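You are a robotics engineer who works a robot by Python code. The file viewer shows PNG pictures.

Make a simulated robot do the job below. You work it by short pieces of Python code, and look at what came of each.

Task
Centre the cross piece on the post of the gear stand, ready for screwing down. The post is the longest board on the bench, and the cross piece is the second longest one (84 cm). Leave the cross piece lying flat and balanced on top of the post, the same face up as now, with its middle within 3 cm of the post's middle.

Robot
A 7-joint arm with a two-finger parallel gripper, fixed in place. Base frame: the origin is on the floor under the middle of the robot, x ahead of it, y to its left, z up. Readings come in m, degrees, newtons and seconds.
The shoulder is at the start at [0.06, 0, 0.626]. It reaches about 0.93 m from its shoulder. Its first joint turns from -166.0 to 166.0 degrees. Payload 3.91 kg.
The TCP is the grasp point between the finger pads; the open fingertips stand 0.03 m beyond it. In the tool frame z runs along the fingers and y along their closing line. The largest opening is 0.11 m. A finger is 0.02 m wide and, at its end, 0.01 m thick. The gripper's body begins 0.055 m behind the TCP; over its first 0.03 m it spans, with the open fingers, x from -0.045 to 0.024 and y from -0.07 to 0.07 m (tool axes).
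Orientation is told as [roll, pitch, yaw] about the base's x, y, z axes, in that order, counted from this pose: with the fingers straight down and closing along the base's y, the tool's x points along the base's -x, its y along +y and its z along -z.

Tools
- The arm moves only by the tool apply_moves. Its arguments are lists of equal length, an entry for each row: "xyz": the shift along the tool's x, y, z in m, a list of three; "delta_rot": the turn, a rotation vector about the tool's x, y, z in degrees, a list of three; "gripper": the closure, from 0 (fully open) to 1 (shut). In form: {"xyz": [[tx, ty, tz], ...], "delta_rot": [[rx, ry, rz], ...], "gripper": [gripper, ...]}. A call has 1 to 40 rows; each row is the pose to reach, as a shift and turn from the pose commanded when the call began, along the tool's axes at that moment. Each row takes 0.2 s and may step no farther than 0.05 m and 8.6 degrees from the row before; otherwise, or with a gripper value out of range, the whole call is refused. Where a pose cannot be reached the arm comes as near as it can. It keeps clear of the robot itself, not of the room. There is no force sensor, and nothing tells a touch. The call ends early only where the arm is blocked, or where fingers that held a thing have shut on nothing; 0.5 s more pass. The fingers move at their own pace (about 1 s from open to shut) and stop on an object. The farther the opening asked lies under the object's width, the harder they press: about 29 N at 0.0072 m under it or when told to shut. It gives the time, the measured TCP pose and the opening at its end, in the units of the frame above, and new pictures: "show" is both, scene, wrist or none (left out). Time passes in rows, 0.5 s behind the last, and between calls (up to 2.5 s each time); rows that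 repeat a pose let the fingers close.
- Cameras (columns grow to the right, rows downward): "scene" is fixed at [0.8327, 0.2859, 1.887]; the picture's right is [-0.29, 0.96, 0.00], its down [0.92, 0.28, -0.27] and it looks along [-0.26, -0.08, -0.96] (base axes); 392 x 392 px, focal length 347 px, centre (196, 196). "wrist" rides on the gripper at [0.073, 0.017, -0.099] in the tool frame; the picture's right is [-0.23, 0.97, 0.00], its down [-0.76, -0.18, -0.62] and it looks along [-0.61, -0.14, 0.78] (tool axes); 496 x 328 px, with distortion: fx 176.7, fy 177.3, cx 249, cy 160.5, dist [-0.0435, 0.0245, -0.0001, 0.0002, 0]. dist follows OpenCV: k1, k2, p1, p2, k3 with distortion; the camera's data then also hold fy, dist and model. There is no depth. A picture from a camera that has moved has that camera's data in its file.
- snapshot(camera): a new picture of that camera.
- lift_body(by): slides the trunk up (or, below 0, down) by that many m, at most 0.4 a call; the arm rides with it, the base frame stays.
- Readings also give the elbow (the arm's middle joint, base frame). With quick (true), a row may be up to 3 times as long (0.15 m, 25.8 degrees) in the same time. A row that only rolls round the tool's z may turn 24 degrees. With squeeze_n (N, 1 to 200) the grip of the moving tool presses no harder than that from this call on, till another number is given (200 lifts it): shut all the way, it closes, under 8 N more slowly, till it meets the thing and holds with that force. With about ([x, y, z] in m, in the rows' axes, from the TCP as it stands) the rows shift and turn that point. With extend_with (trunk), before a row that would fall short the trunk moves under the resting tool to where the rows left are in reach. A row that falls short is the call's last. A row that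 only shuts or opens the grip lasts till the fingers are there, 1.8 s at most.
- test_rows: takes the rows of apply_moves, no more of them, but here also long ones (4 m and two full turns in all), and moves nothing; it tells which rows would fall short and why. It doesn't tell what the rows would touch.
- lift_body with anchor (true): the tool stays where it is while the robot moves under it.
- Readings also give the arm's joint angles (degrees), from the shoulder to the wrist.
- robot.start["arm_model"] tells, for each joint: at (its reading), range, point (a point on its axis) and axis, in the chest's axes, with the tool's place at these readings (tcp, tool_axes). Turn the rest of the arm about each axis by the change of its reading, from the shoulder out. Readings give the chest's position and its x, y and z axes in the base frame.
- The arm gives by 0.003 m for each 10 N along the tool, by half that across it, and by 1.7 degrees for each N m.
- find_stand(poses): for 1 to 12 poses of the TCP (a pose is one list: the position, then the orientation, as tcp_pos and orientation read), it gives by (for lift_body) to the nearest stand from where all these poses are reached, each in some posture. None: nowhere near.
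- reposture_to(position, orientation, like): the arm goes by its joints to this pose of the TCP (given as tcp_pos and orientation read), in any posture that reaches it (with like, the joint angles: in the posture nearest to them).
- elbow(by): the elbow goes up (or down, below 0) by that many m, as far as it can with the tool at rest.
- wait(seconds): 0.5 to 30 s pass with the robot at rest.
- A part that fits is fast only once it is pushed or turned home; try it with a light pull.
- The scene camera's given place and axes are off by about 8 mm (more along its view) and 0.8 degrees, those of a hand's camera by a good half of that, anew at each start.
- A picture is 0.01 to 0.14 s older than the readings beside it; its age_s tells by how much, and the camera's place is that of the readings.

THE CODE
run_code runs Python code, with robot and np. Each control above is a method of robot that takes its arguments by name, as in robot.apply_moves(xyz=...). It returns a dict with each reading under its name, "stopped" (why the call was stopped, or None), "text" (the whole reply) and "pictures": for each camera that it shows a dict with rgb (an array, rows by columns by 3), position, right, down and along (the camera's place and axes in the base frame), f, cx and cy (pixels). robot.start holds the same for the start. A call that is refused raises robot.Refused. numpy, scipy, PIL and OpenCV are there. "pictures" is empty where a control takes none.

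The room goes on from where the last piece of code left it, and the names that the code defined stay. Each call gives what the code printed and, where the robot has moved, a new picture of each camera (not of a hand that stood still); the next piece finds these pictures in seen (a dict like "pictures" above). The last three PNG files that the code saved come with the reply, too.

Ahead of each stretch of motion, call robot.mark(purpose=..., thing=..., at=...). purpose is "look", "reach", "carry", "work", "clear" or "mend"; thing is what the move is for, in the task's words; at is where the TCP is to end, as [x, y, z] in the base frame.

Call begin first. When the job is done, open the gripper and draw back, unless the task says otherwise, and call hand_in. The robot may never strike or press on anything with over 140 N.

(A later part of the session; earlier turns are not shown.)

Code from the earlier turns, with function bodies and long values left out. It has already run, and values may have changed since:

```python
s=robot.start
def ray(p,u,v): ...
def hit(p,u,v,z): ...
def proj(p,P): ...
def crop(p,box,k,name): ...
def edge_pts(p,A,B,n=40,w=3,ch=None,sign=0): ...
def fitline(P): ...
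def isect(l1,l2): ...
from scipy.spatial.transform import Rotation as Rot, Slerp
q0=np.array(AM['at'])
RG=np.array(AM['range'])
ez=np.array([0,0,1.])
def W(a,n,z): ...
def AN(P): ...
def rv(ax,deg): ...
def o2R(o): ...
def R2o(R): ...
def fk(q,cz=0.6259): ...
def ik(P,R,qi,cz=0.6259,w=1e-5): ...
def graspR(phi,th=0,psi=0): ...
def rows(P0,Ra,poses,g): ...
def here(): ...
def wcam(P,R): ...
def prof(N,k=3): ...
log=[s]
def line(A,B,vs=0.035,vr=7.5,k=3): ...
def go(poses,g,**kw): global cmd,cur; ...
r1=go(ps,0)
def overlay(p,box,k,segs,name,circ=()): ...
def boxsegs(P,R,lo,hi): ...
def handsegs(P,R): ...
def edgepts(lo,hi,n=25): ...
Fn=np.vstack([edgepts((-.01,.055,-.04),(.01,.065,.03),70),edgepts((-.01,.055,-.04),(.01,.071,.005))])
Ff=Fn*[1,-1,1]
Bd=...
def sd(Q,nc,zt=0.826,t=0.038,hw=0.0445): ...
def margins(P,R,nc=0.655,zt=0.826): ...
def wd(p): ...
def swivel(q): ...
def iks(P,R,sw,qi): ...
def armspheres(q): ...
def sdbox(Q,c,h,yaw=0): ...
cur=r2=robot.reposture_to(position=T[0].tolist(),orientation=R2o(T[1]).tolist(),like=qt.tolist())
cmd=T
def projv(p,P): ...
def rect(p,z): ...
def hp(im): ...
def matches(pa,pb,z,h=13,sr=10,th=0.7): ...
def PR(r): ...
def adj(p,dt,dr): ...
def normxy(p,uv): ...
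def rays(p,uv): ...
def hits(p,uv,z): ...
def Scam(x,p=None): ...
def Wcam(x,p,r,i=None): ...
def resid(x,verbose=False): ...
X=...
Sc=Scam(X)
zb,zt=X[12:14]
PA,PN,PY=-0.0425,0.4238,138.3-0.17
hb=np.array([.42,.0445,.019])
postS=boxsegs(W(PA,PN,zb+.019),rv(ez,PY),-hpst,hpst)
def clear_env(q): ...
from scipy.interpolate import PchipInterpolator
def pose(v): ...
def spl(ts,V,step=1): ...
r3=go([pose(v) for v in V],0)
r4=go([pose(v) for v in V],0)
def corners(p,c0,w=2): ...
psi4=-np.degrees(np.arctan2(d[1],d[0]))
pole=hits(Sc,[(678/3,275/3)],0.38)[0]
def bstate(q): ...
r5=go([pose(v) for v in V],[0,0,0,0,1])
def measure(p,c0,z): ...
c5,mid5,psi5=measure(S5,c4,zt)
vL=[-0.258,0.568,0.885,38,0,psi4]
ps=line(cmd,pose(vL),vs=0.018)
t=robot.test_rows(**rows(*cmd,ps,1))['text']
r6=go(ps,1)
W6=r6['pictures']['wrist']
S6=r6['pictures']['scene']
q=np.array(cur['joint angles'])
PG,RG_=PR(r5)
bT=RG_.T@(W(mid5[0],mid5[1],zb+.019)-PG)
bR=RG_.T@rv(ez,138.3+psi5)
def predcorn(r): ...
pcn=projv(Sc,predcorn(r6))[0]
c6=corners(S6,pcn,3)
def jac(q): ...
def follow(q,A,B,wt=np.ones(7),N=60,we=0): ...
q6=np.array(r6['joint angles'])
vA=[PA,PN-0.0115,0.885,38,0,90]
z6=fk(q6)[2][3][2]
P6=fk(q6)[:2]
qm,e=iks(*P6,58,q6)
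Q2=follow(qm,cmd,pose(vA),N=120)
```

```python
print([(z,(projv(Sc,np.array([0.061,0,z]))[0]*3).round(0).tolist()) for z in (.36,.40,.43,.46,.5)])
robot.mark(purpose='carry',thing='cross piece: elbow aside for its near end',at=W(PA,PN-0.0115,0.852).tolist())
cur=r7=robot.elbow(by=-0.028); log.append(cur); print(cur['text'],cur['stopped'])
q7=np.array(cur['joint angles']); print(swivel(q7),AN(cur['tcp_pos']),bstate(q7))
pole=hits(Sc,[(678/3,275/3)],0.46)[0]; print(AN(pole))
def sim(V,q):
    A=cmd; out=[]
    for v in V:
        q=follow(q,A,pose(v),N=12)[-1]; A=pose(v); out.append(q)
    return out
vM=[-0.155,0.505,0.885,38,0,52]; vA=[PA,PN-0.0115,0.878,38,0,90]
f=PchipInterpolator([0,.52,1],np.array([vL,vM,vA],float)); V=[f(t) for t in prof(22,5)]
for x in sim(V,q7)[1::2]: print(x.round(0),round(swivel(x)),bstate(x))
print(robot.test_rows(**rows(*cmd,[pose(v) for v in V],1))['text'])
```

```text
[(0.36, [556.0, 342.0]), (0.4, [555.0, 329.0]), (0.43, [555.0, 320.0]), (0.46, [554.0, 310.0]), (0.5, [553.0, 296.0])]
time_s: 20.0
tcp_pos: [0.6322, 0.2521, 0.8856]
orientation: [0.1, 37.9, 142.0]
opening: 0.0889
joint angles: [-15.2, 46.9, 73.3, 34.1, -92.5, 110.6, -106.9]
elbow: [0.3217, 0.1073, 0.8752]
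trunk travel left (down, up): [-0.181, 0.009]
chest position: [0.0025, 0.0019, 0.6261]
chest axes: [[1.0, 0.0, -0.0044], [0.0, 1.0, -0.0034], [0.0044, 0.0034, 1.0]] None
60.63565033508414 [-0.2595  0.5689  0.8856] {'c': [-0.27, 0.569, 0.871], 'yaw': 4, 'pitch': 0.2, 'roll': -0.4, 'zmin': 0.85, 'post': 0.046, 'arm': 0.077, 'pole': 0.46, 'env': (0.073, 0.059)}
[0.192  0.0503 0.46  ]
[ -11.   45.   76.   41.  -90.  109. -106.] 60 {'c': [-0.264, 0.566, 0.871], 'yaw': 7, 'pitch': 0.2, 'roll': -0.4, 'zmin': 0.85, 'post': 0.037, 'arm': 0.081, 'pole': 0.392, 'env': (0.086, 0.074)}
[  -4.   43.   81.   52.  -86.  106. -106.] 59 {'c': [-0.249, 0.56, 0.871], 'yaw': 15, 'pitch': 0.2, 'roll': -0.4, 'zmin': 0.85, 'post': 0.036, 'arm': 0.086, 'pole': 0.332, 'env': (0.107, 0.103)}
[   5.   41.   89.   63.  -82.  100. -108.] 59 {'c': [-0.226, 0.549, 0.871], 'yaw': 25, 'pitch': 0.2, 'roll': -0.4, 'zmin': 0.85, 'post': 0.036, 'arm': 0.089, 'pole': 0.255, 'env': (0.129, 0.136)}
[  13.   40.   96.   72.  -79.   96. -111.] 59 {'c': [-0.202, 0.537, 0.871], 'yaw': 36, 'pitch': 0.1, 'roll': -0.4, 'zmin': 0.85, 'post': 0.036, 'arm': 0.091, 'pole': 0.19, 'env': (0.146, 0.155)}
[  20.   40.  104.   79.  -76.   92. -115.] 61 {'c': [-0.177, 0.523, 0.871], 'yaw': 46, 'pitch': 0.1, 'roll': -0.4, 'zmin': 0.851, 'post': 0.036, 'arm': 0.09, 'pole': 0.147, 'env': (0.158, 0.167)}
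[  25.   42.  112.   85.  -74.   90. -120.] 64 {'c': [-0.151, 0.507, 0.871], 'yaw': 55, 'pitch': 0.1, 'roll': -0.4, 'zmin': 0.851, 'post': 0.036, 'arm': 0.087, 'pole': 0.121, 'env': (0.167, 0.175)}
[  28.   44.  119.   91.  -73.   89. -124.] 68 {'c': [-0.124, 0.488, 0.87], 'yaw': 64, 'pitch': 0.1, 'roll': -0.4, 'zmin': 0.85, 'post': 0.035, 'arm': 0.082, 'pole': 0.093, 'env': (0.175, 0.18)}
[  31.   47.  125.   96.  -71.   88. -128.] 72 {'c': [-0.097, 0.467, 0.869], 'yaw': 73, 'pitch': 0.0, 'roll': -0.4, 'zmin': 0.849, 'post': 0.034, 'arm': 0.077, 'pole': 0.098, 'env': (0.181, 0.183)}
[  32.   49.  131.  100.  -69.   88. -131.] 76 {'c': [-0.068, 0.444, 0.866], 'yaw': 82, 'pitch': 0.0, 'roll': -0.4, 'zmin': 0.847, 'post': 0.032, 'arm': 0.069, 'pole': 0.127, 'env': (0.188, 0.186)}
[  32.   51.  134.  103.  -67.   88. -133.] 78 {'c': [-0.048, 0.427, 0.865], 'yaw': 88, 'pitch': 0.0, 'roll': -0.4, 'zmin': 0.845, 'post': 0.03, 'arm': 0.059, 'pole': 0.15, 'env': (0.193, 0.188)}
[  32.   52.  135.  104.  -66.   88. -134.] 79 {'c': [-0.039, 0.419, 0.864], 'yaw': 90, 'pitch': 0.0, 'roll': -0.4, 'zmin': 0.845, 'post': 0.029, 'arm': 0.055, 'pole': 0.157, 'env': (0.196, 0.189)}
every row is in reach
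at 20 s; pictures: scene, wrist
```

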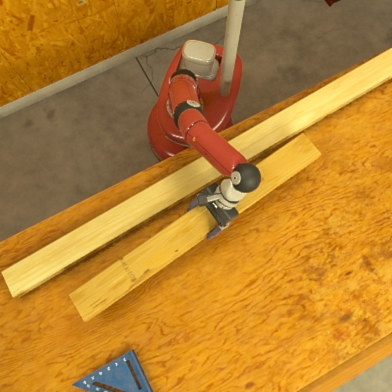

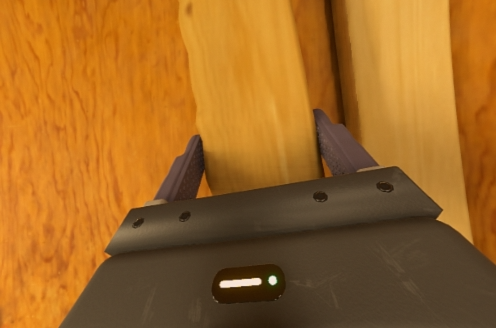

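```python
robot.mark(purpose='carry',thing='cross piece',at=W(PA,PN-0.0115,0.852).tolist())
V=[f(0.66*t) for t in prof(15,4)]
r8=go([pose(v) for v in V],1); W8=r8['pictures']['wrist']; S8=r8['pictures']['scene']
q8=np.array(cur['joint angles']); print(swivel(q8),bstate(q8))
V2=[f(0.66+0.34*min(t,1)) for t in prof(10,4)]
for x in sim(V2,q8)[1::2]: print(x.round(0),round(swivel(x)),bstate(x))
crop(S8,(0,0,392,392),3,'a.png'); crop(W8,(0,0,496,328),3,'b.png')
```

```text
time_s: 24.1
tcp_pos: [0.4735, 0.2755, 0.8834]
orientation: [0.4, 37.8, -158.0]
opening: 0.0889
joint angles: [34.7, 34.5, 112.5, 90.2, -62.3, 78.8, -127.9]
elbow: [0.243, -0.0858, 0.9435]
joints allow a turn about the tool's z of: [330.0, -50.0]
trunk travel left (down, up): [-0.181, 0.009]
chest position: [0.0029, 0.0004, 0.6249]
chest axes: [[1.0, 0.0, -0.0029], [0.0, 1.0, -0.0022], [0.0029, 0.0022, 1.0]]
stopped None tcp [-0.1255  0.4808  0.8834] cmd [-0.1241  0.482   0.8842] [   0.      38.    -157.992] elbow [-0.1937  0.0577  0.9435]
52.34796542093621 {'c': [-0.127, 0.49, 0.869], 'yaw': 64, 'pitch': 0.2, 'roll': -0.0, 'zmin': 0.848, 'post': 0.034, 'arm': 0.091, 'pole': 0.095, 'env': (0.182, 0.2)}
[  36.   36.  115.   92.  -62.   79. -129.] 54 {'c': [-0.118, 0.484, 0.869], 'yaw': 67, 'pitch': 0.2, 'roll': -0.0, 'zmin': 0.848, 'post': 0.034, 'arm': 0.089, 'pole': 0.092, 'env': (0.184, 0.201)}
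[  39.   38.  121.   96.  -61.   78. -132.] 57 {'c': [-0.097, 0.468, 0.867], 'yaw': 73, 'pitch': 0.2, 'roll': -0.0, 'zmin': 0.847, 'post': 0.033, 'arm': 0.07, 'pole': 0.099, 'env': (0.187, 0.204)}
[  40.   41.  127.   99.  -60.   78. -135.] 61 {'c': [-0.072, 0.447, 0.866], 'yaw': 81, 'pitch': 0.2, 'roll': -0.0, 'zmin': 0.845, 'post': 0.031, 'arm': 0.05, 'pole': 0.124, 'env': (0.192, 0.207)}
[  41.   44.  131.  103.  -59.   78. -138.] 65 {'c': [-0.05, 0.428, 0.864], 'yaw': 87, 'pitch': 0.2, 'roll': 0.0, 'zmin': 0.844, 'post': 0.029, 'arm': 0.037, 'pole': 0.149, 'env': (0.197, 0.209)}
[  41.   45.  133.  104.  -58.   79. -138.] 66 {'c': [-0.04, 0.42, 0.863], 'yaw': 90, 'pitch': 0.2, 'roll': 0.0, 'zmin': 0.843, 'post': 0.028, 'arm': 0.033, 'pole': 0.157, 'env': (0.199, 0.211)}
at 24 s; pictures: scene, wrist, a.png, b.png
```

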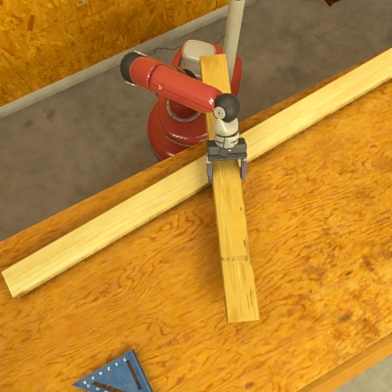

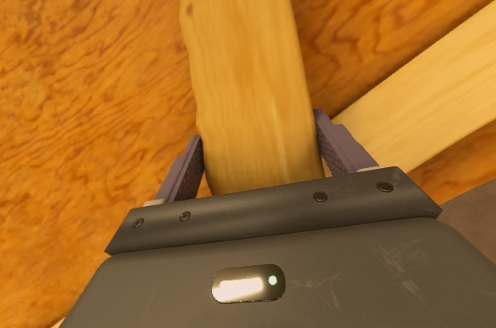

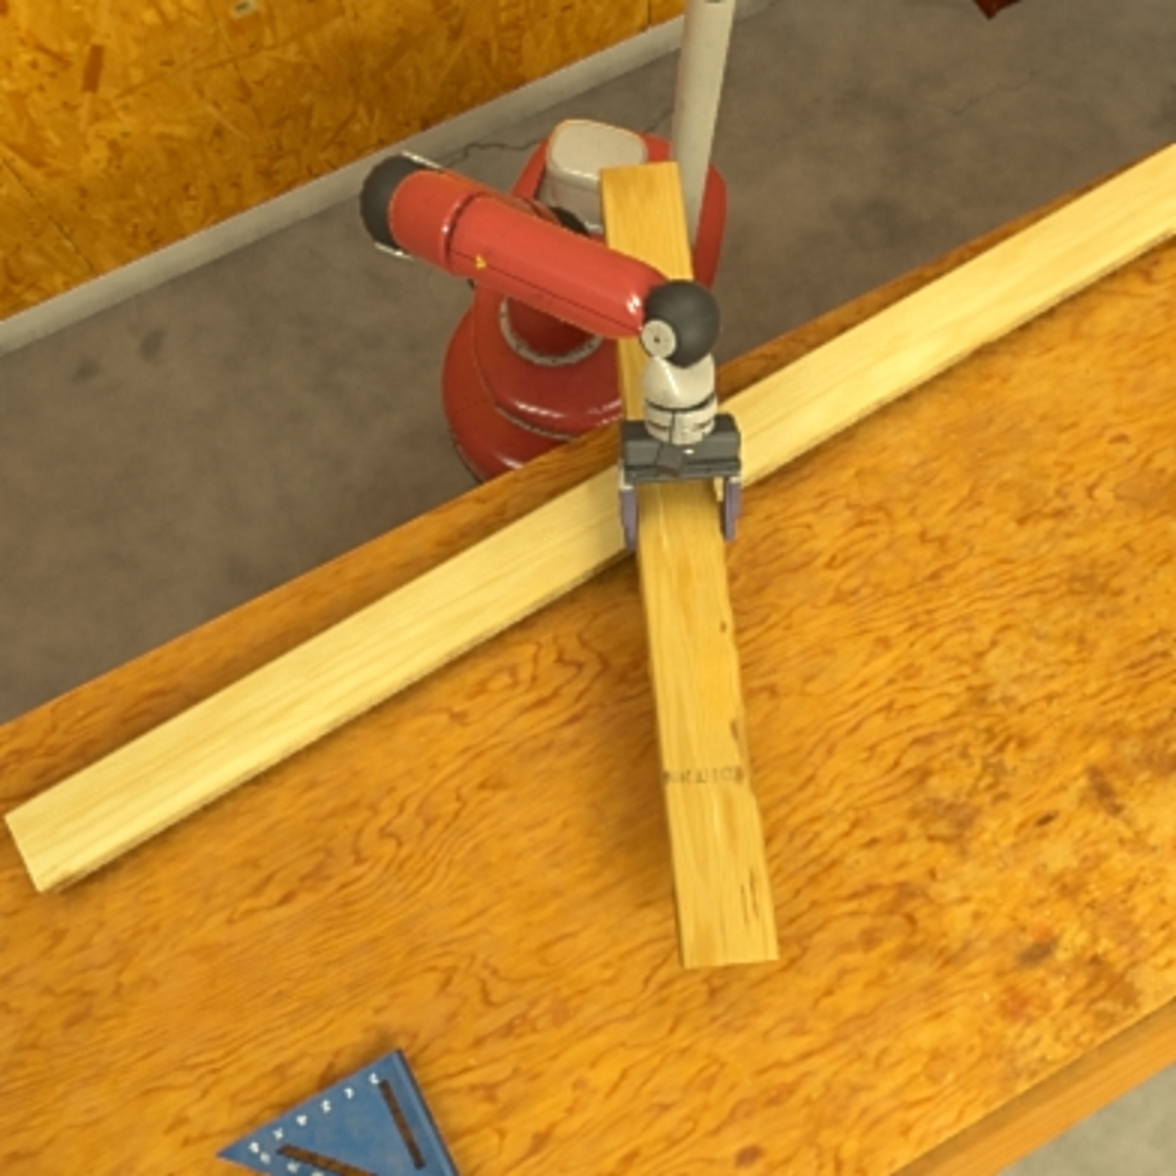

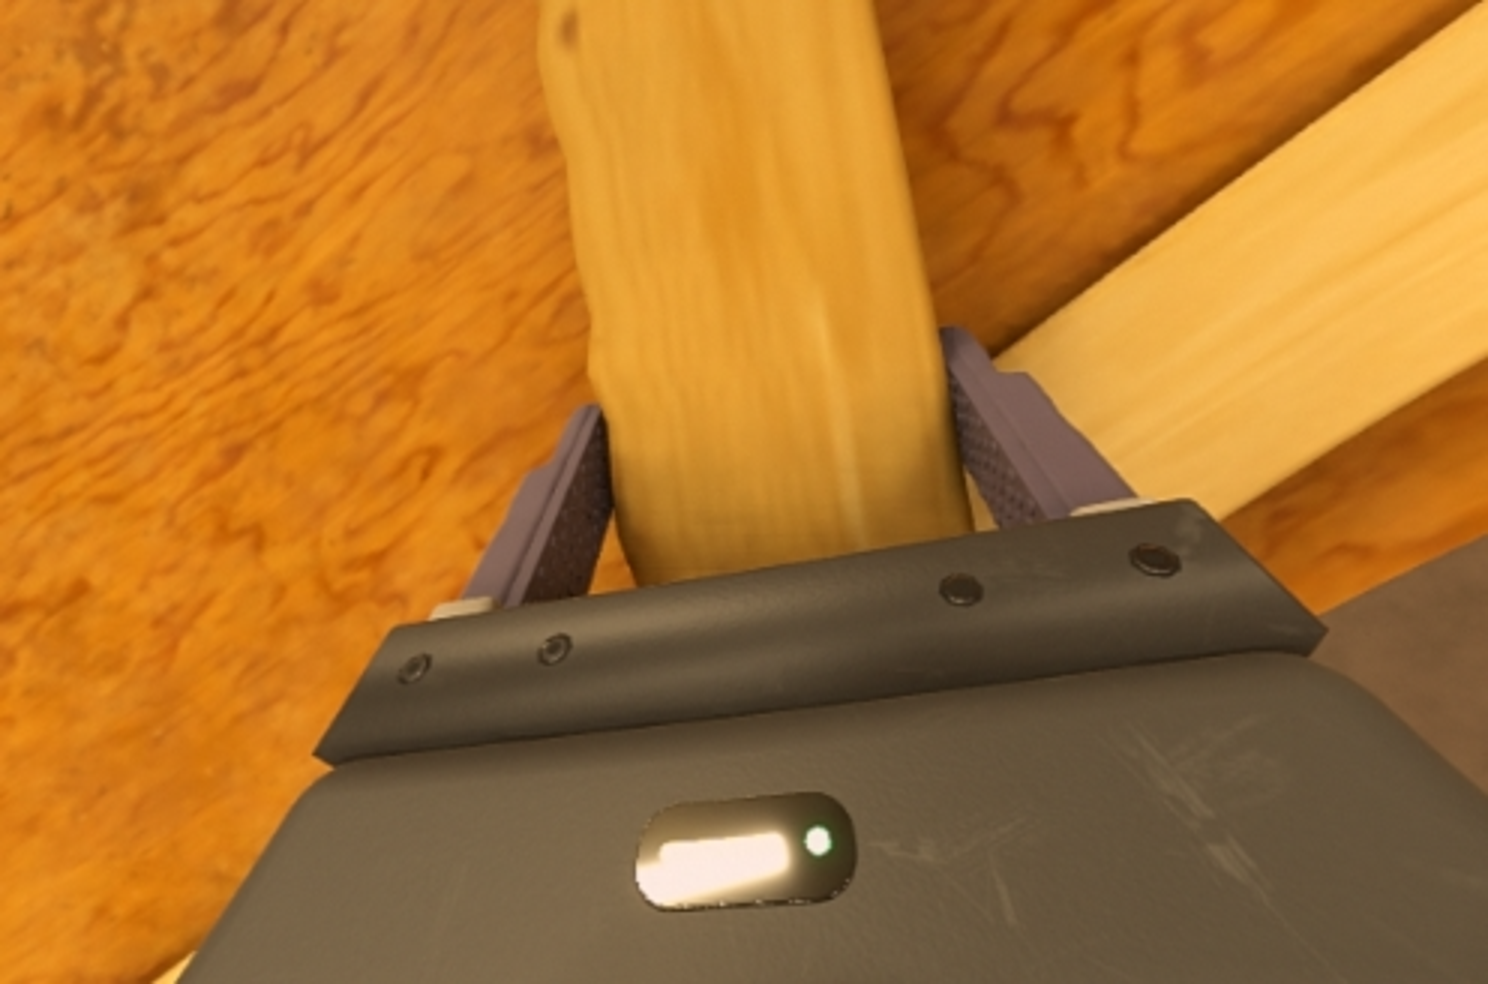

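```python
qmid=RG.mean(1); qh=(RG[:,1]-RG[:,0])/2
def follow2(q,A,B,grad,k,T,mode,N=60):
    q=np.array(q,float); qs=q.copy(); dp=(B[0]-A[0])/N; dr=Rot.from_matrix(B[1]@A[1].T).as_rotvec()/N
    for i in range(N):
        p,r,Jm,J,A_=jac(q); Pi=np.linalg.pinv(Jm); dq=Pi@np.r_[dp,dr]; Je=np.cross(A_,J[3]-J).T*[1,1,1,0,0,0,0]
        dq=dq+(np.eye(7)-Pi@Jm)@grad(q,Je,qs)*k*(T/N if mode=='t' else np.linalg.norm(dq)); q=q+np.degrees(dq)
    return q
G={'centre':lambda q,Je,qs:-np.radians(q-qmid),'centre_n':lambda q,Je,qs:-(q-qmid)/qh/np.radians(qh),'limit':lambda q,Je,qs:-((q-qmid)/qh)**5,'lim2':lambda q,Je,qs:-np.sign(q-qmid)*np.maximum(0,np.abs(q-qmid)-qh+25)/25,'home':lambda q,Je,qs:-np.radians(q-q0),'up':lambda q,Je,qs:Je[2]*5,'start':lambda q,Je,qs:-np.radians(q-qs)}
segs=[(s,r1,3),(r2,r3,1.6),(r3,r4,2.6),(r4,r5,1.0),(r5,r6,1.4),(r7,r8,3)]
base=np.array([swivel(follow2(a_['joint angles'],PR(a_),PR(b_),G['up'],0,T_,'t')) for a_,b_,T_ in segs])
act=np.array([swivel(np.array(b_['joint angles'])) for a_,b_,T_ in segs])-base; print('actual',act)
KK={}
for nme,g in G.items():
    for mode in 'tm':
        d=np.array([swivel(follow2(a_['joint angles'],PR(a_),PR(b_),g,0.02,T_,mode)) for a_,b_,T_ in segs])-base
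        KK[nme,mode]=0.02*act[-1]/d[-1]; print(nme,mode,round(KK[nme,mode],3),(d*act[-1]/d[-1]).round(1))
for wt in ([1,1,1,1,2,2,2],[3,3,2,2,1,1,1],[1,2,1,1,1,1,1],[1,1,1,1,1,3,1],(164/qh)**2):
    print(wt,(np.array([swivel(follow(a_['joint angles'],PR(a_),PR(b_),np.array(wt,float))[-1]) for a_,b_,T_ in segs])-base).round(1))
```

```text
actual [ -5.0894  -0.4766  -0.4879  -0.0826  -0.7895 -15.034 ]
centre t 0.048 [-23.2  -2.   -3.1  -1.2  -1.8 -15. ]
centre m 0.078 [-25.   -0.7  -0.7  -0.4  -0.5 -15. ]
centre_n t 0.252 [-17.3  -2.   -3.1  -1.2  -1.7 -15. ]
centre_n m 0.431 [-18.7  -0.7  -0.7  -0.4  -0.5 -15. ]
limit t 0.426 [-22.8  -0.5  -1.1  -0.6  -1.  -15. ]
limit m 0.725 [-24.8  -0.2  -0.2  -0.2  -0.3 -15. ]
lim2 t 0.913 [ -3.    0.    0.    0.   -1.1 -15. ]
lim2 m 1.341 [ -2.8   0.    0.    0.   -0.3 -15. ]
home t 0.067 [  1.1  -5.3  -7.7  -3.1  -4.4 -15. ]
home m 0.097 [  1.1  -1.6  -1.5  -0.9  -1.1 -15. ]
up t 0.276 [ -2.4  -1.   -1.7  -0.7  -0.8 -15. ]
up m 0.518 [ -3.   -0.4  -0.4  -0.2  -0.3 -15. ]
start t -0.661 [-11.5   0.1   0.1   0.    0.  -15. ]
start m -1.529 [-17.7   0.    0.    0.    0.  -15. ]
[1, 1, 1, 1, 2, 2, 2] [18.7 -0.9  0.8  0.1 -0.5 11.3]
[3, 3, 2, 2, 1, 1, 1] [-13.1   0.6  -0.8  -0.2   0.8 -11.6]
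[1, 2, 1, 1, 1, 1, 1] [-1.9 -0.6  0.3 -0.2  0.1  0.3]
[1, 1, 1, 1, 1, 3, 1] [ 1.6  1.5 -2.4 -0.2 -1.6  9.5]
[1.     2.6366 1.2447 5.117  1.     2.0337 0.9091] [-6.3  0.1 -0.9 -0.4 -0.6  1.8]
at 24 s; pictures: none, as the robot has not moved
```

```python
sn=robot.snapshot(camera='scene'); print(np.abs(sn['pictures']['scene']['rgb'].astype(float)-S8['rgb'])[45:95,115:170].mean(),np.abs(sn['pictures']['scene']['rgb'].astype(float)-S8['rgb'])[200:250,15:70].mean())
vF=[PA-0.002,PN-0.0105,0.851,38,0,89.8]; vR=[PA-0.002,PN-0.03,0.96,38,0,89.8]
def armfinal(q):
    C_,rr=armspheres(q); return round(float((sdbox(C_,W(PA,PN,zt+.019),hb,48.2)-rr).min()),3)
z8=fk(q8)[2][3][2]
for sw in (75,85,92):
    qm,e=iks(*fk(q8)[:2],sw,q8); print(sw,qm.round(0),e.round(4),'dz',(fk(qm)[2][3][2]-z8).round(3),bstate(qm)['arm'],clear_env(qm))
    for h,k in [(('up','t'),0)]+[(h,KK[h]) for h in (('up','t'),('up','m'),('lim2','t'))]:
        a1=follow2(qm,cmd,pose(vF),G[h[0]],k,2.4,h[1]); a2=follow2(a1,pose(vF),pose(vR),G[h[0]],k,2.0,h[1])
        print('   ',h,round(k,2),a1.round(0),round(swivel(a1)),armfinal(a1),a2.round(0),round(swivel(a2)),armfinal(a2))
pcn=projv(Sc,predcorn(r8))[0]; c8=corners(S8,pcn,3); print(c8-pcn); zz=predcorn(r8)[:,2].mean(); print(AN(hits(Sc,c8,zz)).mean(0),AN(predcorn(r8)).mean(0))
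overlay(Wcam(X,W8,r8),(150,0,496,220),4,postS+handsegs(*here())[24:],'a.png')
```

```text
0.8656969696969697 0.8322424242424242
75 [  24.   48.  121.   90.  -78.   94. -122.] 0.0 dz -0.053 0.077 (0.164, 0.162)
    ('up', 't') 0 [  28.   58.  136.  109.  -72.   91. -129.] 86 0.049 [  26.   48.  141.   90.  -67.  100. -138.] 87 0.017
    ('up', 't') 0.28 [  38.   49.  132.  109.  -63.   79. -134.] 71 0.026 [  44.   38.  136.   90.  -51.   86. -147.] 63 -0.012
    ('up', 'm') 0.52 [  32.   54.  134.  109.  -68.   86. -131.] 80 0.041 [  33.   44.  138.   90.  -60.   94. -141.] 77 0.006
    ('lim2', 't') 0.91 [  32.   54.  134.  109.  -68.   86. -131.] 79 0.04 [  35.   43.  138.   90.  -58.   92. -142.] 74 0.003
85 [  19.   54.  126.   90.  -85.  102. -121.] 0.0 dz -0.079 0.069 (0.147, 0.136)
    ('up', 't') 0 [  22.   63.  138.  109.  -77.   99. -127.] 95 0.062 [  20.   52.  144.   90.  -72.  106. -135.] 96 0.025
    ('up', 't') 0.28 [  32.   54.  134.  109.  -68.   86. -131.] 79 0.04 [  38.   41.  137.   90.  -55.   89. -144.] 70 -0.003
    ('up', 'm') 0.52 [  26.   59.  136.  109.  -73.   94. -129.] 89 0.054 [  27.   48.  140.   90.  -65.   99. -138.] 85 0.015
    ('lim2', 't') 0.91 [  31.   55.  134.  109.  -69.   88. -131.] 81 0.043 [  35.   43.  138.   90.  -59.   92. -142.] 75 0.004
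92 [  16.   58.  129.   90.  -89.  107. -121.] 0.0 dz -0.097 0.062 (0.131, 0.109)
    ('up', 't') 0 [  17.   66.  141.  109.  -80.  104. -126.] 102 0.056 [  15.   55.  146.   90.  -76.  111. -134.] 103 0.029
    ('up', 't') 0.28 [  28.   57.  135.  109.  -71.   91. -129.] 85 0.049 [  34.   43.  138.   90.  -59.   93. -142.] 75 0.004
    ('up', 'm') 0.52 [  21.   63.  139.  109.  -77.   99. -127.] 96 0.061 [  23.   50.  142.   90.  -69.  104. -136.] 92 0.021
    ('lim2', 't') 0.91 [  30.   56.  135.  109.  -70.   88. -130.] 82 0.045 [  34.   43.  138.   90.  -59.   93. -142.] 75 0.004
[[-0.8468 -0.3092]
 [-3.7717 -0.0992]
 [ 0.8896 -1.8916]
 [ 0.3835  5.3206]]
[-0.1304  0.4938  0.885 ] [-0.1275  0.4931  0.885 ]
at 24 s; pictures: a.png
```

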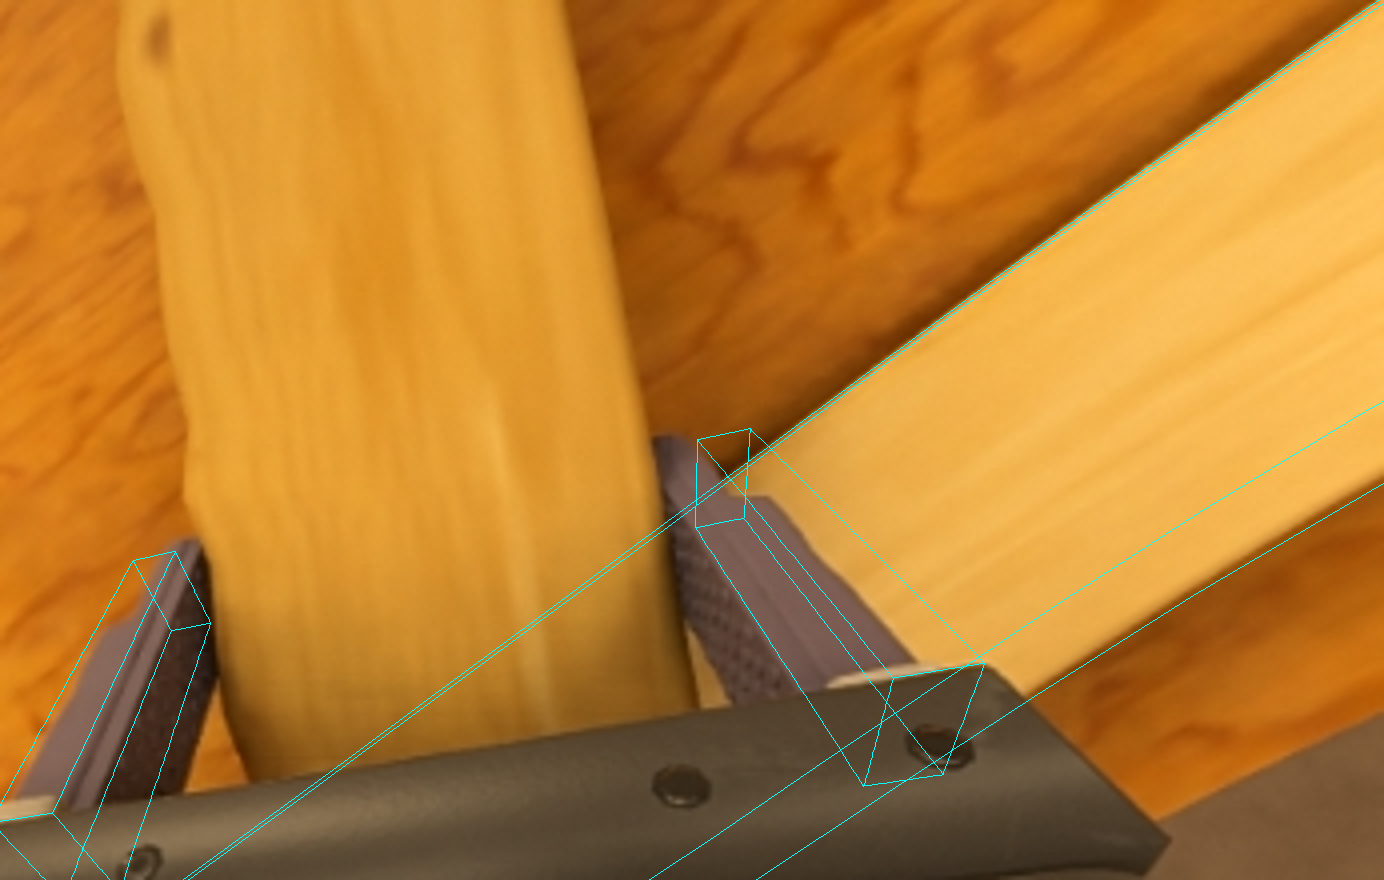

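```python
man=np.array([(685,969),(778,960),(678,161),(601,168)])/3; print(man-pcn,AN(hits(Sc,man,zz)).mean(0))
vF=[PA,PN-0.0116,0.8503,38,0,89.8]
robot.mark(purpose='carry',thing='cross piece',at=pose(vF)[0].tolist())
cur=r9=robot.elbow(by=-0.085); log.append(cur); print(cur['text'],cur['stopped'])
q9=np.array(cur['joint angles']); print(swivel(q9),bstate(q9))
v8=f(0.66)
f2=PchipInterpolator([0,.45,.72,1],np.array([v8,[-0.058,0.426,0.878,38,0,85],[PA,PN-0.0116,0.866,38,0,89.8],vF],float))
V=[f2(min(t,1)) for t in prof(15,3)]
t=robot.test_rows(**rows(*cmd,[pose(v) for v in V],1))['text']; print(t)
if swivel(q9)>76 and t=='every row is in reach':
    r10=go([pose(v) for v in V],1); W10=r10['pictures']['wrist']; S10=r10['pictures']['scene']
    q10=np.array(cur['joint angles']); print(swivel(q10),bstate(q10),armfinal(q10))
    crop(S10,(0,0,392,392),3,'a.png'); overlay(Wcam(X,W10,r10),(0,0,496,328),3,postS,'b.png')
```

```text
[[-0.7833 -0.2797]
 [-2.3427 -0.1559]
 [-0.8724 -0.3856]
 [ 0.1058 -0.1805]] [-0.129   0.4902  0.885 ]
time_s: 25.4
tcp_pos: [0.4735, 0.2761, 0.8861]
orientation: [-0.2, 37.6, -158.0]
opening: 0.0889
joint angles: [18.1, 55.7, 127.2, 90.1, -86.5, 103.6, -121.3]
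elbow: [0.3523, -0.0621, 0.853]
trunk travel left (down, up): [-0.181, 0.009]
chest position: [0.0033, 0.0004, 0.6247]
chest axes: [[1.0, 0.0, -0.0035], [0.0, 1.0, -0.0023], [0.0035, 0.0023, 1.0]] None
88.37465430603899 {'c': [-0.127, 0.49, 0.871], 'yaw': 64, 'pitch': 0.2, 'roll': -0.4, 'zmin': 0.85, 'post': 0.036, 'arm': 0.066, 'pole': 0.095, 'env': (0.142, 0.125)}
every row is in reach
time_s: 28.6
tcp_pos: [0.3662, 0.2796, 0.8523]
orientation: [0.1, 38.4, -132.2]
opening: 0.0889
joint angles: [28.4, 57.0, 135.3, 108.7, -71.5, 89.8, -129.1]
elbow: [0.3373, -0.1176, 0.8523]
joints allow a turn about the tool's z of: [340.0, -40.0]
trunk travel left (down, up): [-0.181, 0.009]
chest position: [0.0016, -0.0003, 0.6269]
chest axes: [[1.0, 0.0, -0.0022], [0.0, 1.0, -0.0015], [0.0022, 0.0015, 1.0]]
stopped None tcp [-0.0426  0.4125  0.8523] cmd [-0.0425  0.4122  0.8503] [   0.    38.  -131.9] elbow [-0.2853  0.0967  0.8523]
84.5714198899496 {'c': [-0.039, 0.423, 0.837], 'yaw': 90, 'pitch': -0.4, 'roll': -0.2, 'zmin': 0.814, 'post': 0.002, 'arm': 0.05, 'pole': 0.154, 'env': (0.169, 0.158)} 0.048
at 29 s; pictures: scene, wrist, a.png, b.png
```

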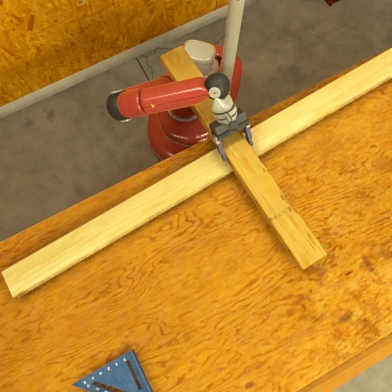

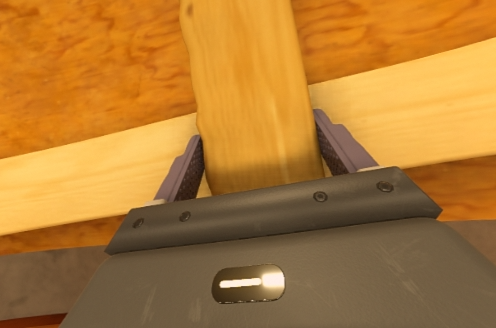

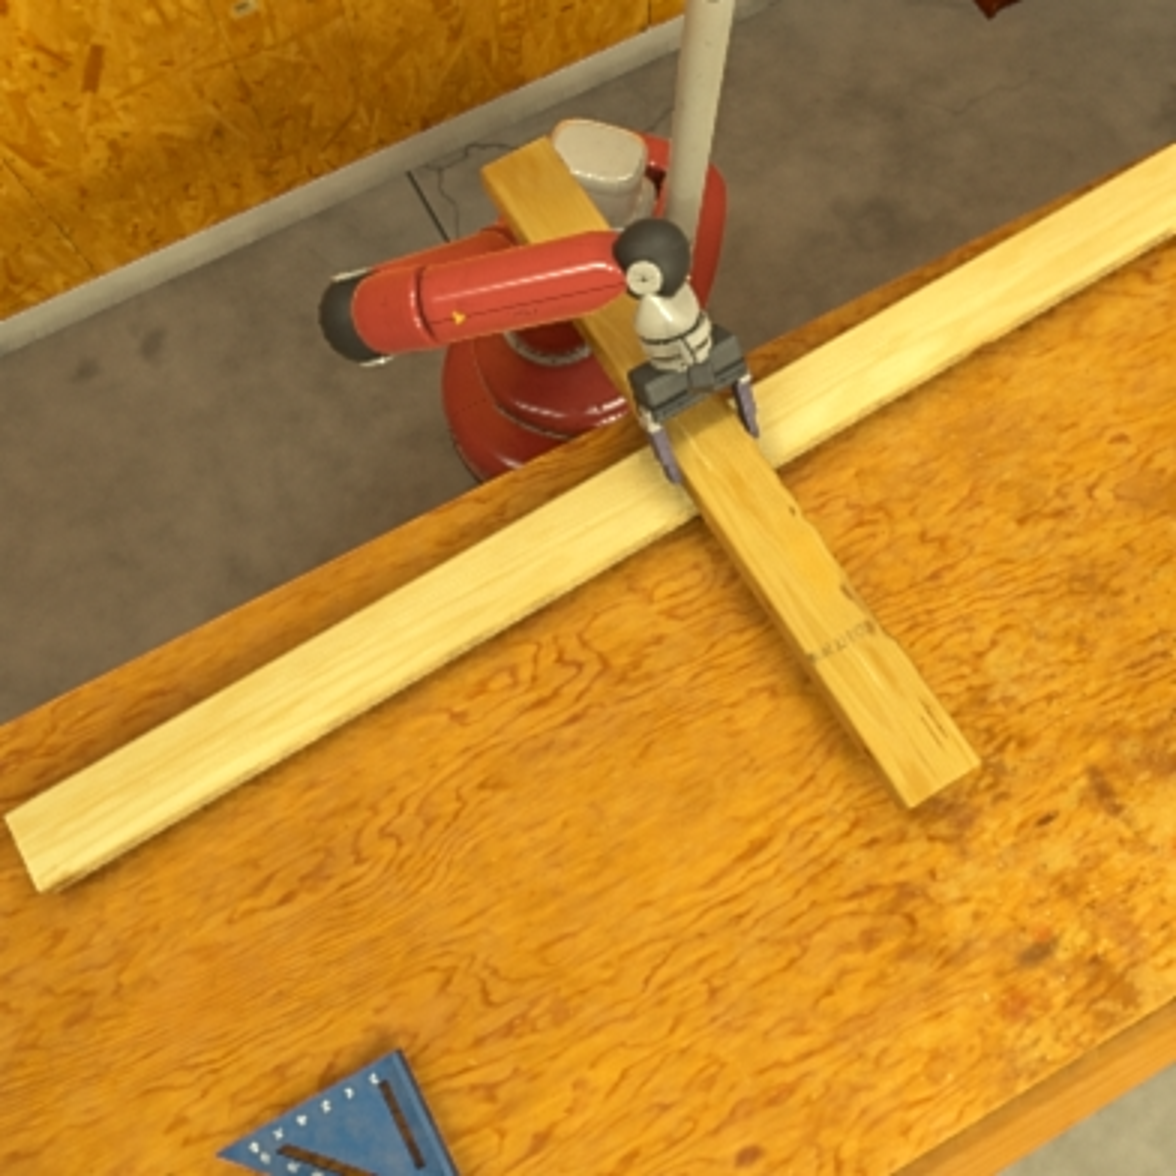

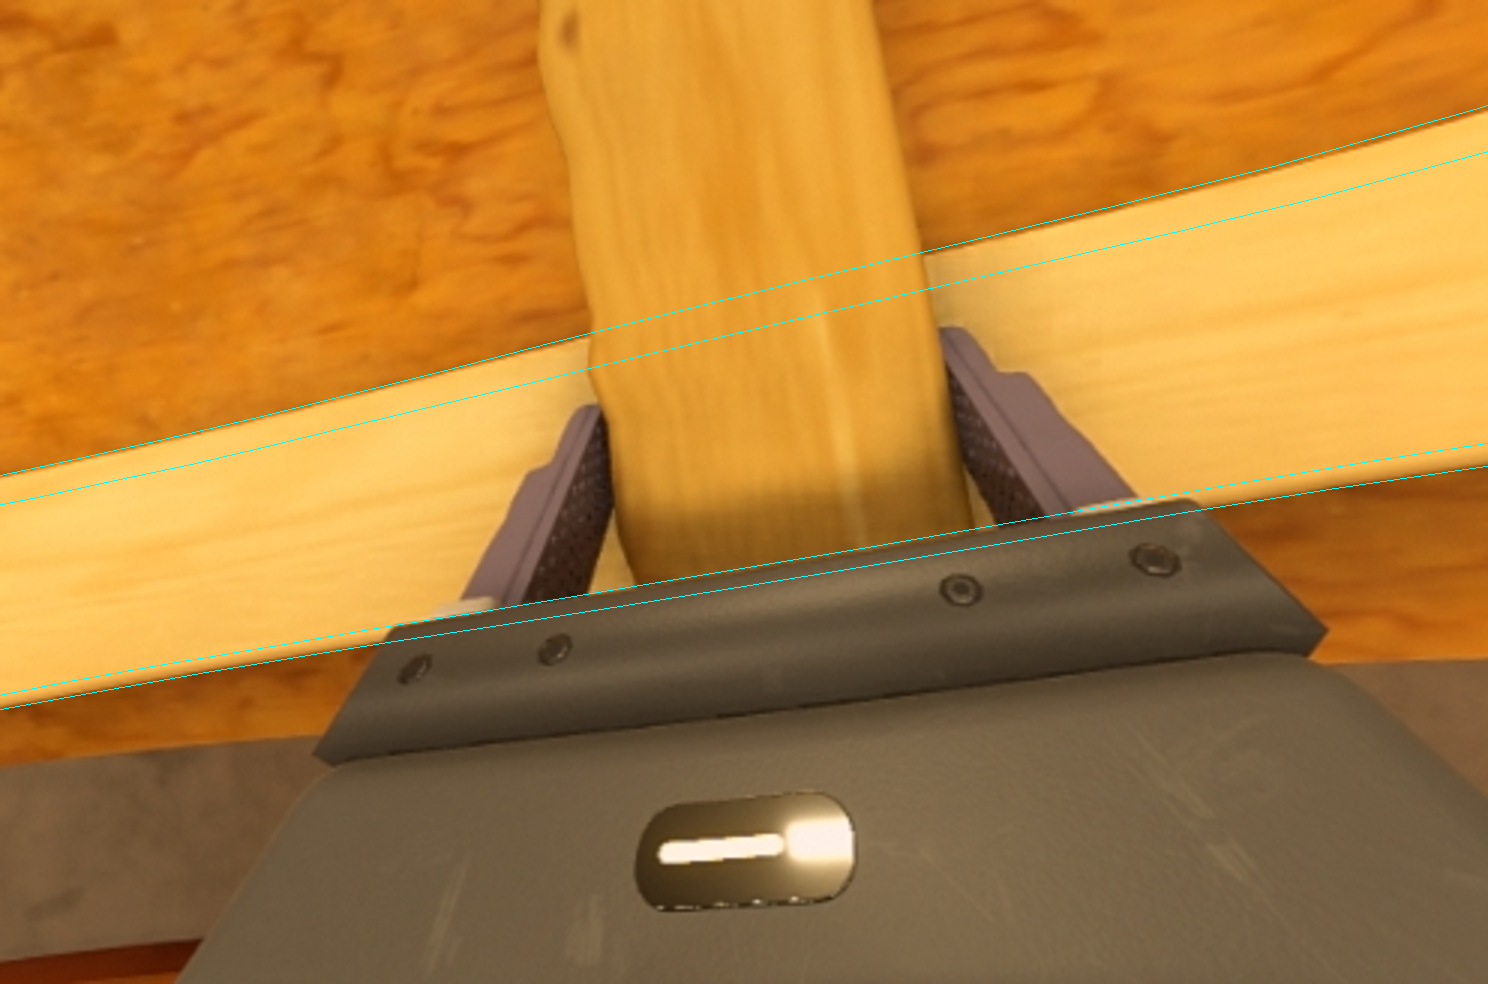

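```python
man=np.array([(911,808),(980,763),(545,137),(481,168)])/3; C=AN(hits(Sc,man,zt+.038)); print(C,C.mean(0),'post',PA,PN)
def retreat(end,mid):
    f3=PchipInterpolator([0,.38,1],np.array([vF,mid,end],float)); return [f3(min(t,1)) for t in prof(11,3)]
for end in ([-0.14,0.43,0.95,38,0,89.8],[-0.18,0.42,0.96,38,0,89.8],[-0.18,0.39,0.96,38,0,89.8],[-0.2,0.42,0.95,45,0,89.8]):
    V=retreat(end,[PA-0.004,vF[1]-0.003,0.903,39,0,89.8])
    for h in (('up','m'),('up','t'),('lim2','t')):
        q=q10; A=cmd; o=[]
        for v in V:
            q=follow2(q,A,pose(v),G[h[0]],KK[h],0.2,h[1],N=6); A=pose(v); o.append(armfinal(q))
        print(end,h,o,q.round(0),clear_env(q))
    print('  hand',[round(float(sdbox(pose(v)[0]+np.vstack([Fn,Ff,Bd])@pose(v)[1].T,W(PA,PN,zt+.019),hb,48.1).min()),3) for v in V])
```

```text
[[-0.0891  0.8424  0.8534]
 [-0.0064  0.8428  0.8534]
 [ 0.0006  0.0061  0.8534]
 [-0.0831  0.0031  0.8534]] [-0.0445  0.4236  0.8534] post -0.0425 0.4238
[-0.14, 0.43, 0.95, 38, 0, 89.8] ('up', 'm') [0.046, 0.043, 0.038, 0.034, 0.031, 0.029, 0.029, 0.029, 0.03, 0.03, 0.03] [  32.   51.  134.   83.  -66.   94. -152.] (0.224, 0.201)
[-0.14, 0.43, 0.95, 38, 0, 89.8] ('up', 't') [0.045, 0.04, 0.035, 0.03, 0.026, 0.024, 0.023, 0.023, 0.024, 0.024, 0.023] [  35.   48.  132.   83.  -62.   91. -154.] (0.233, 0.216)
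[-0.14, 0.43, 0.95, 38, 0, 89.8] ('lim2', 't') [0.045, 0.042, 0.037, 0.033, 0.029, 0.027, 0.026, 0.026, 0.026, 0.026, 0.026] [  34.   49.  132.   83.  -64.   92. -153.] (0.231, 0.212)
  hand [0.01, 0.01, 0.009, 0.017, 0.027, 0.037, 0.046, 0.055, 0.062, 0.065, 0.067]
[-0.18, 0.42, 0.96, 38, 0, 89.8] ('up', 'm') [0.046, 0.043, 0.038, 0.034, 0.031, 0.03, 0.03, 0.032, 0.033, 0.034, 0.034] [  34.   52.  134.   79.  -66.   96. -158.] (0.234, 0.21)
[-0.18, 0.42, 0.96, 38, 0, 89.8] ('up', 't') [0.045, 0.04, 0.035, 0.03, 0.026, 0.025, 0.025, 0.027, 0.029, 0.029, 0.029] [  37.   50.  133.   79.  -63.   93. -159.] (0.241, 0.22)
[-0.18, 0.42, 0.96, 38, 0, 89.8] ('lim2', 't') [0.045, 0.042, 0.037, 0.033, 0.029, 0.027, 0.028, 0.029, 0.03, 0.03, 0.03] [  36.   50.  133.   79.  -64.   94. -159.] (0.24, 0.218)
  hand [0.01, 0.01, 0.009, 0.016, 0.027, 0.039, 0.05, 0.06, 0.069, 0.076, 0.082]
[-0.18, 0.39, 0.96, 38, 0, 89.8] ('up', 'm') [0.046, 0.043, 0.038, 0.034, 0.031, 0.03, 0.032, 0.034, 0.037, 0.039, 0.039] [  38.   54.  139.   83.  -65.   98. -156.] (0.25, 0.223)
[-0.18, 0.39, 0.96, 38, 0, 89.8] ('up', 't') [0.045, 0.04, 0.035, 0.03, 0.026, 0.025, 0.027, 0.029, 0.032, 0.034, 0.034] [  41.   51.  137.   83.  -62.   95. -158.] (0.258, 0.234)
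[-0.18, 0.39, 0.96, 38, 0, 89.8] ('lim2', 't') [0.045, 0.042, 0.037, 0.033, 0.029, 0.028, 0.029, 0.031, 0.033, 0.034, 0.033] [  41.   51.  137.   83.  -62.   95. -158.] (0.259, 0.235)
  hand [0.01, 0.01, 0.009, 0.016, 0.027, 0.039, 0.05, 0.06, 0.069, 0.076, 0.082]
[-0.2, 0.42, 0.95, 45, 0, 89.8] ('up', 'm') [0.046, 0.042, 0.038, 0.034, 0.032, 0.032, 0.036, 0.041, 0.046, 0.05, 0.052] [  38.   57.  137.   86.  -71.   90. -157.] (0.228, 0.204)
[-0.2, 0.42, 0.95, 45, 0, 89.8] ('up', 't') [0.044, 0.04, 0.034, 0.03, 0.027, 0.027, 0.03, 0.035, 0.041, 0.045, 0.046] [  41.   55.  135.   86.  -67.   86. -158.] (0.235, 0.215)
[-0.2, 0.42, 0.95, 45, 0, 89.8] ('lim2', 't') [0.045, 0.041, 0.036, 0.032, 0.029, 0.03, 0.033, 0.038, 0.044, 0.047, 0.049] [  40.   56.  136.   86.  -69.   88. -158.] (0.232, 0.21)
  hand [0.01, 0.01, 0.009, 0.017, 0.027, 0.037, 0.047, 0.056, 0.063, 0.075, 0.083]
at 29 s; pictures: none, as the robot has not moved
```

```python
end=[-0.19,0.40,0.965,42,0,89.8]
V=[np.array(vF)]+retreat(end,[PA-0.004,vF[1]-0.004,0.903,39,0,89.8])
t=robot.test_rows(**rows(*cmd,[pose(v) for v in V],0))['text']; assert t=='every row is in reach',t
robot.mark(purpose='clear',thing='cross piece',at=pose(end)[0].tolist())
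r11=go([pose(v) for v in V],0); W11=r11['pictures']['wrist']; S11=r11['pictures']['scene']
q11=np.array(cur['joint angles']); print(swivel(q11),armfinal(q11))
finS=boxsegs(W(PA,PN,zt+.019),rv(ez,48.1),-hb,hb)
overlay(Scam(X,S11),(0,0,392,392),3,finS+postS,'a.png'); overlay(Wcam(X,W11,r11),(0,0,496,328),3,finS+postS,'b.png')
```

```text
time_s: 31.7
tcp_pos: [0.4677, 0.1724, 0.9664]
orientation: [0.0, 41.6, -131.8]
opening: 0.11
joint angles: [39.3, 53.5, 137.6, 83.0, -65.4, 93.2, -158.5]
elbow: [0.2965, -0.1595, 0.8721]
joints allow a turn about the tool's z of: [360.0, -10.0]
trunk travel left (down, up): [-0.181, 0.009]
chest position: [0.0011, 0.0011, 0.6256]
chest axes: [[1.0, 0.0, -0.0019], [0.0, 1.0, -0.0006], [0.0019, 0.0006, 1.0]]
stopped None tcp [-0.1897  0.3999  0.9664] cmd [-0.19   0.4    0.965] [   0.    42.  -131.9] elbow [-0.2827  0.0382  0.8721]
98.14863329760736 0.04
at 32 s; pictures: scene, wrist, a.png, b.png
```

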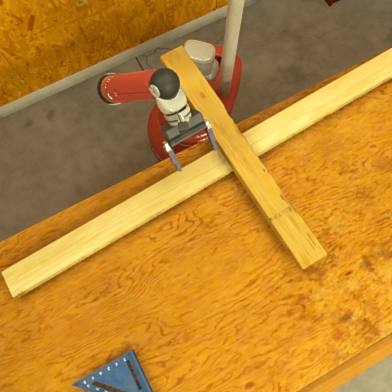

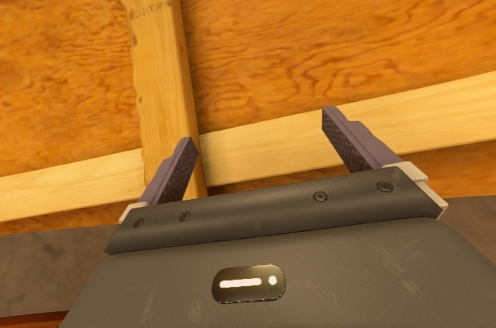

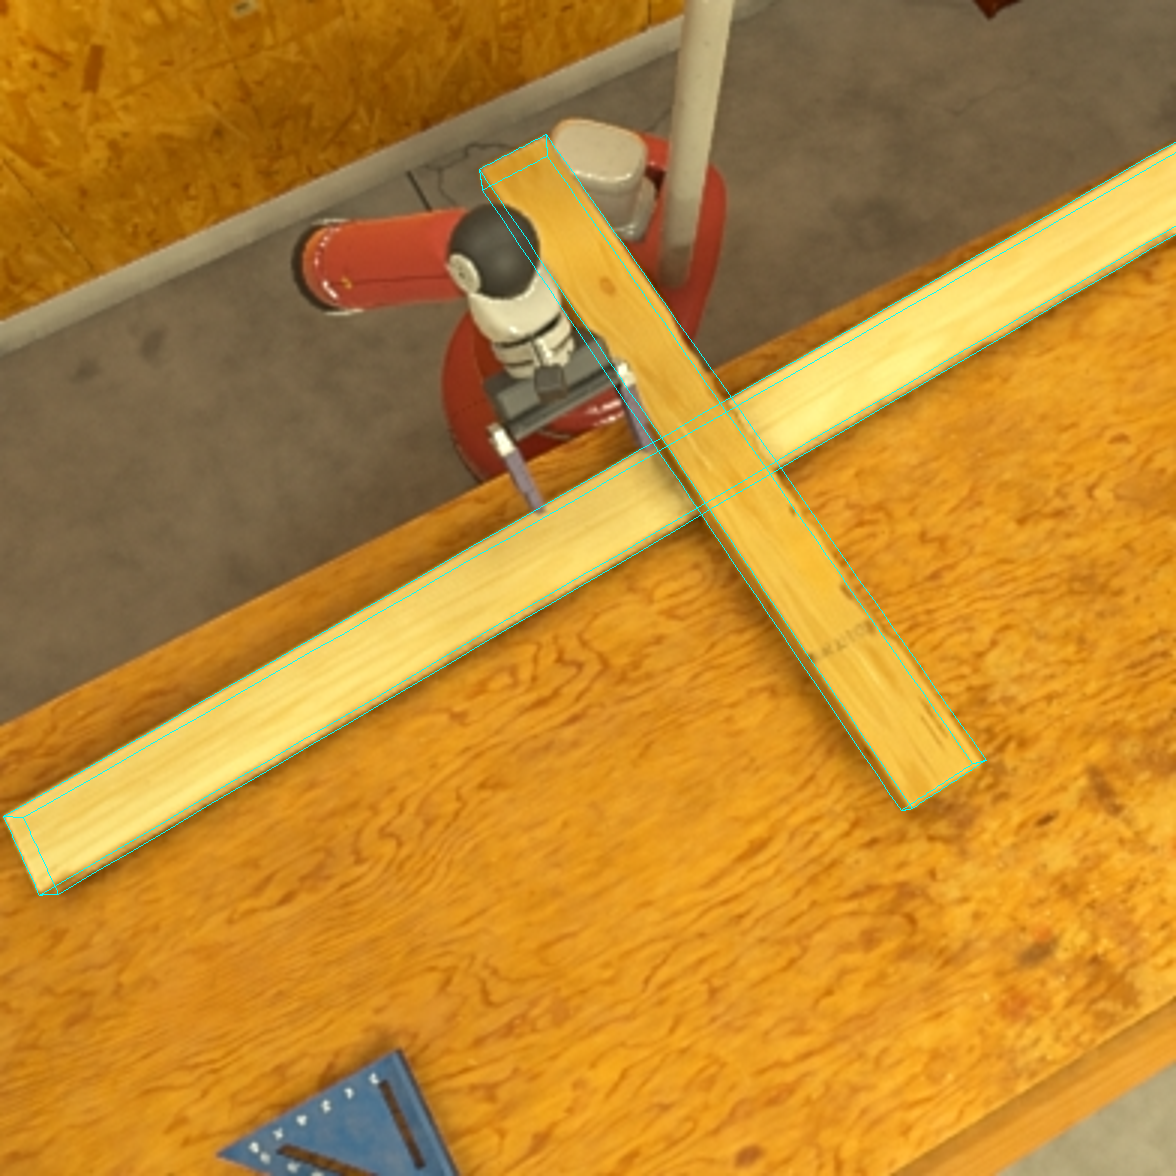

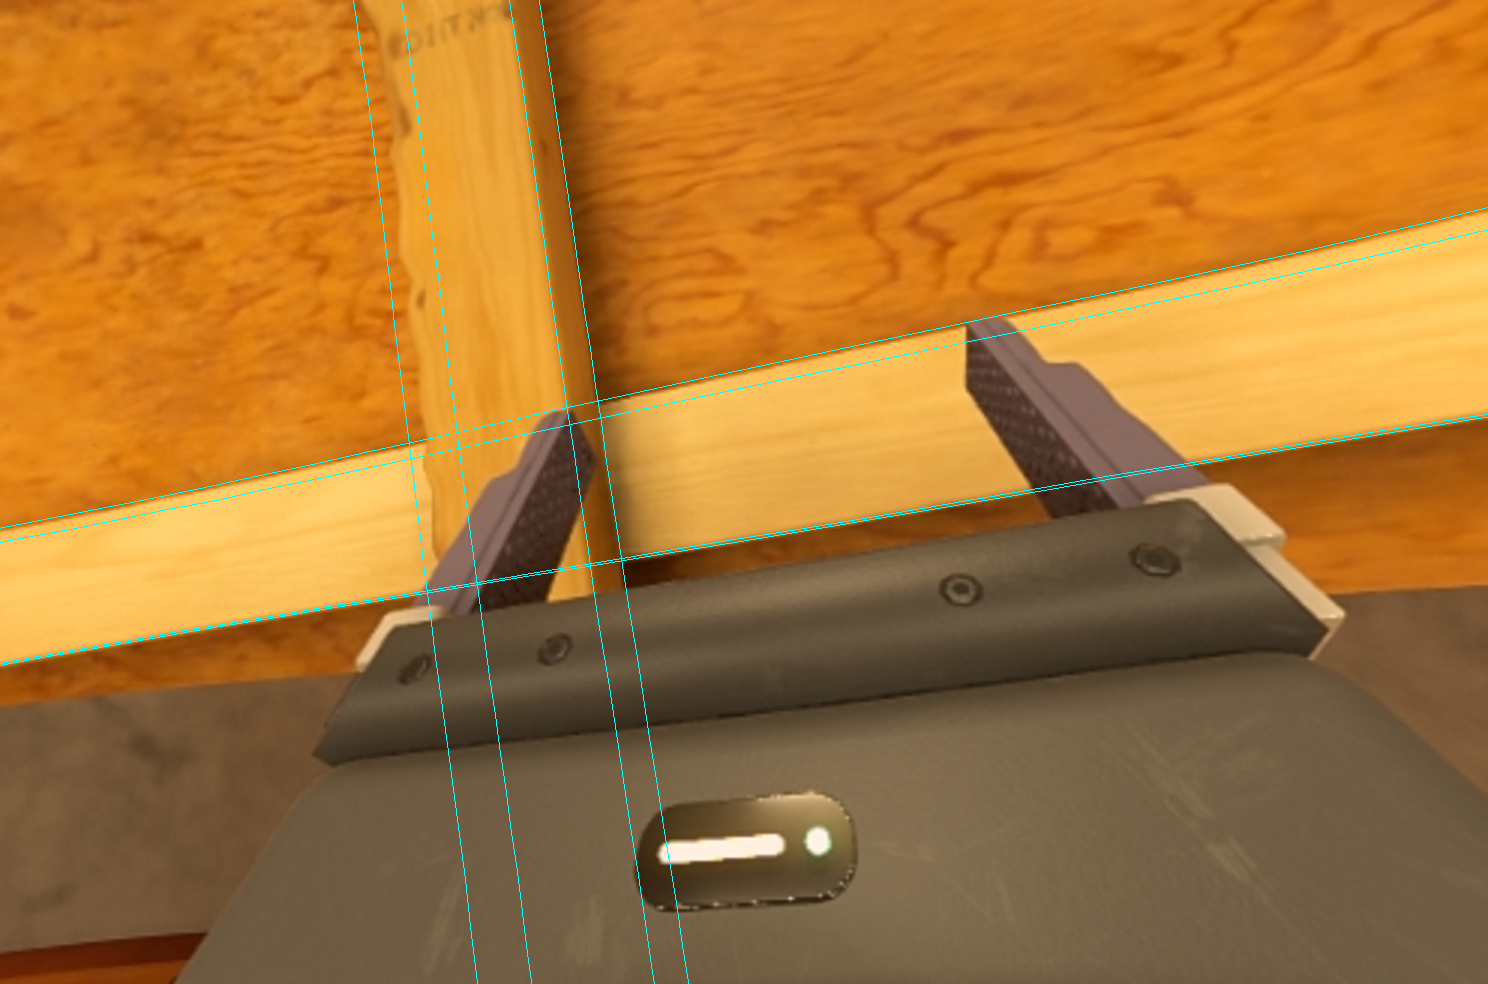

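Request:
hand_in()

```text
Handed in.
```

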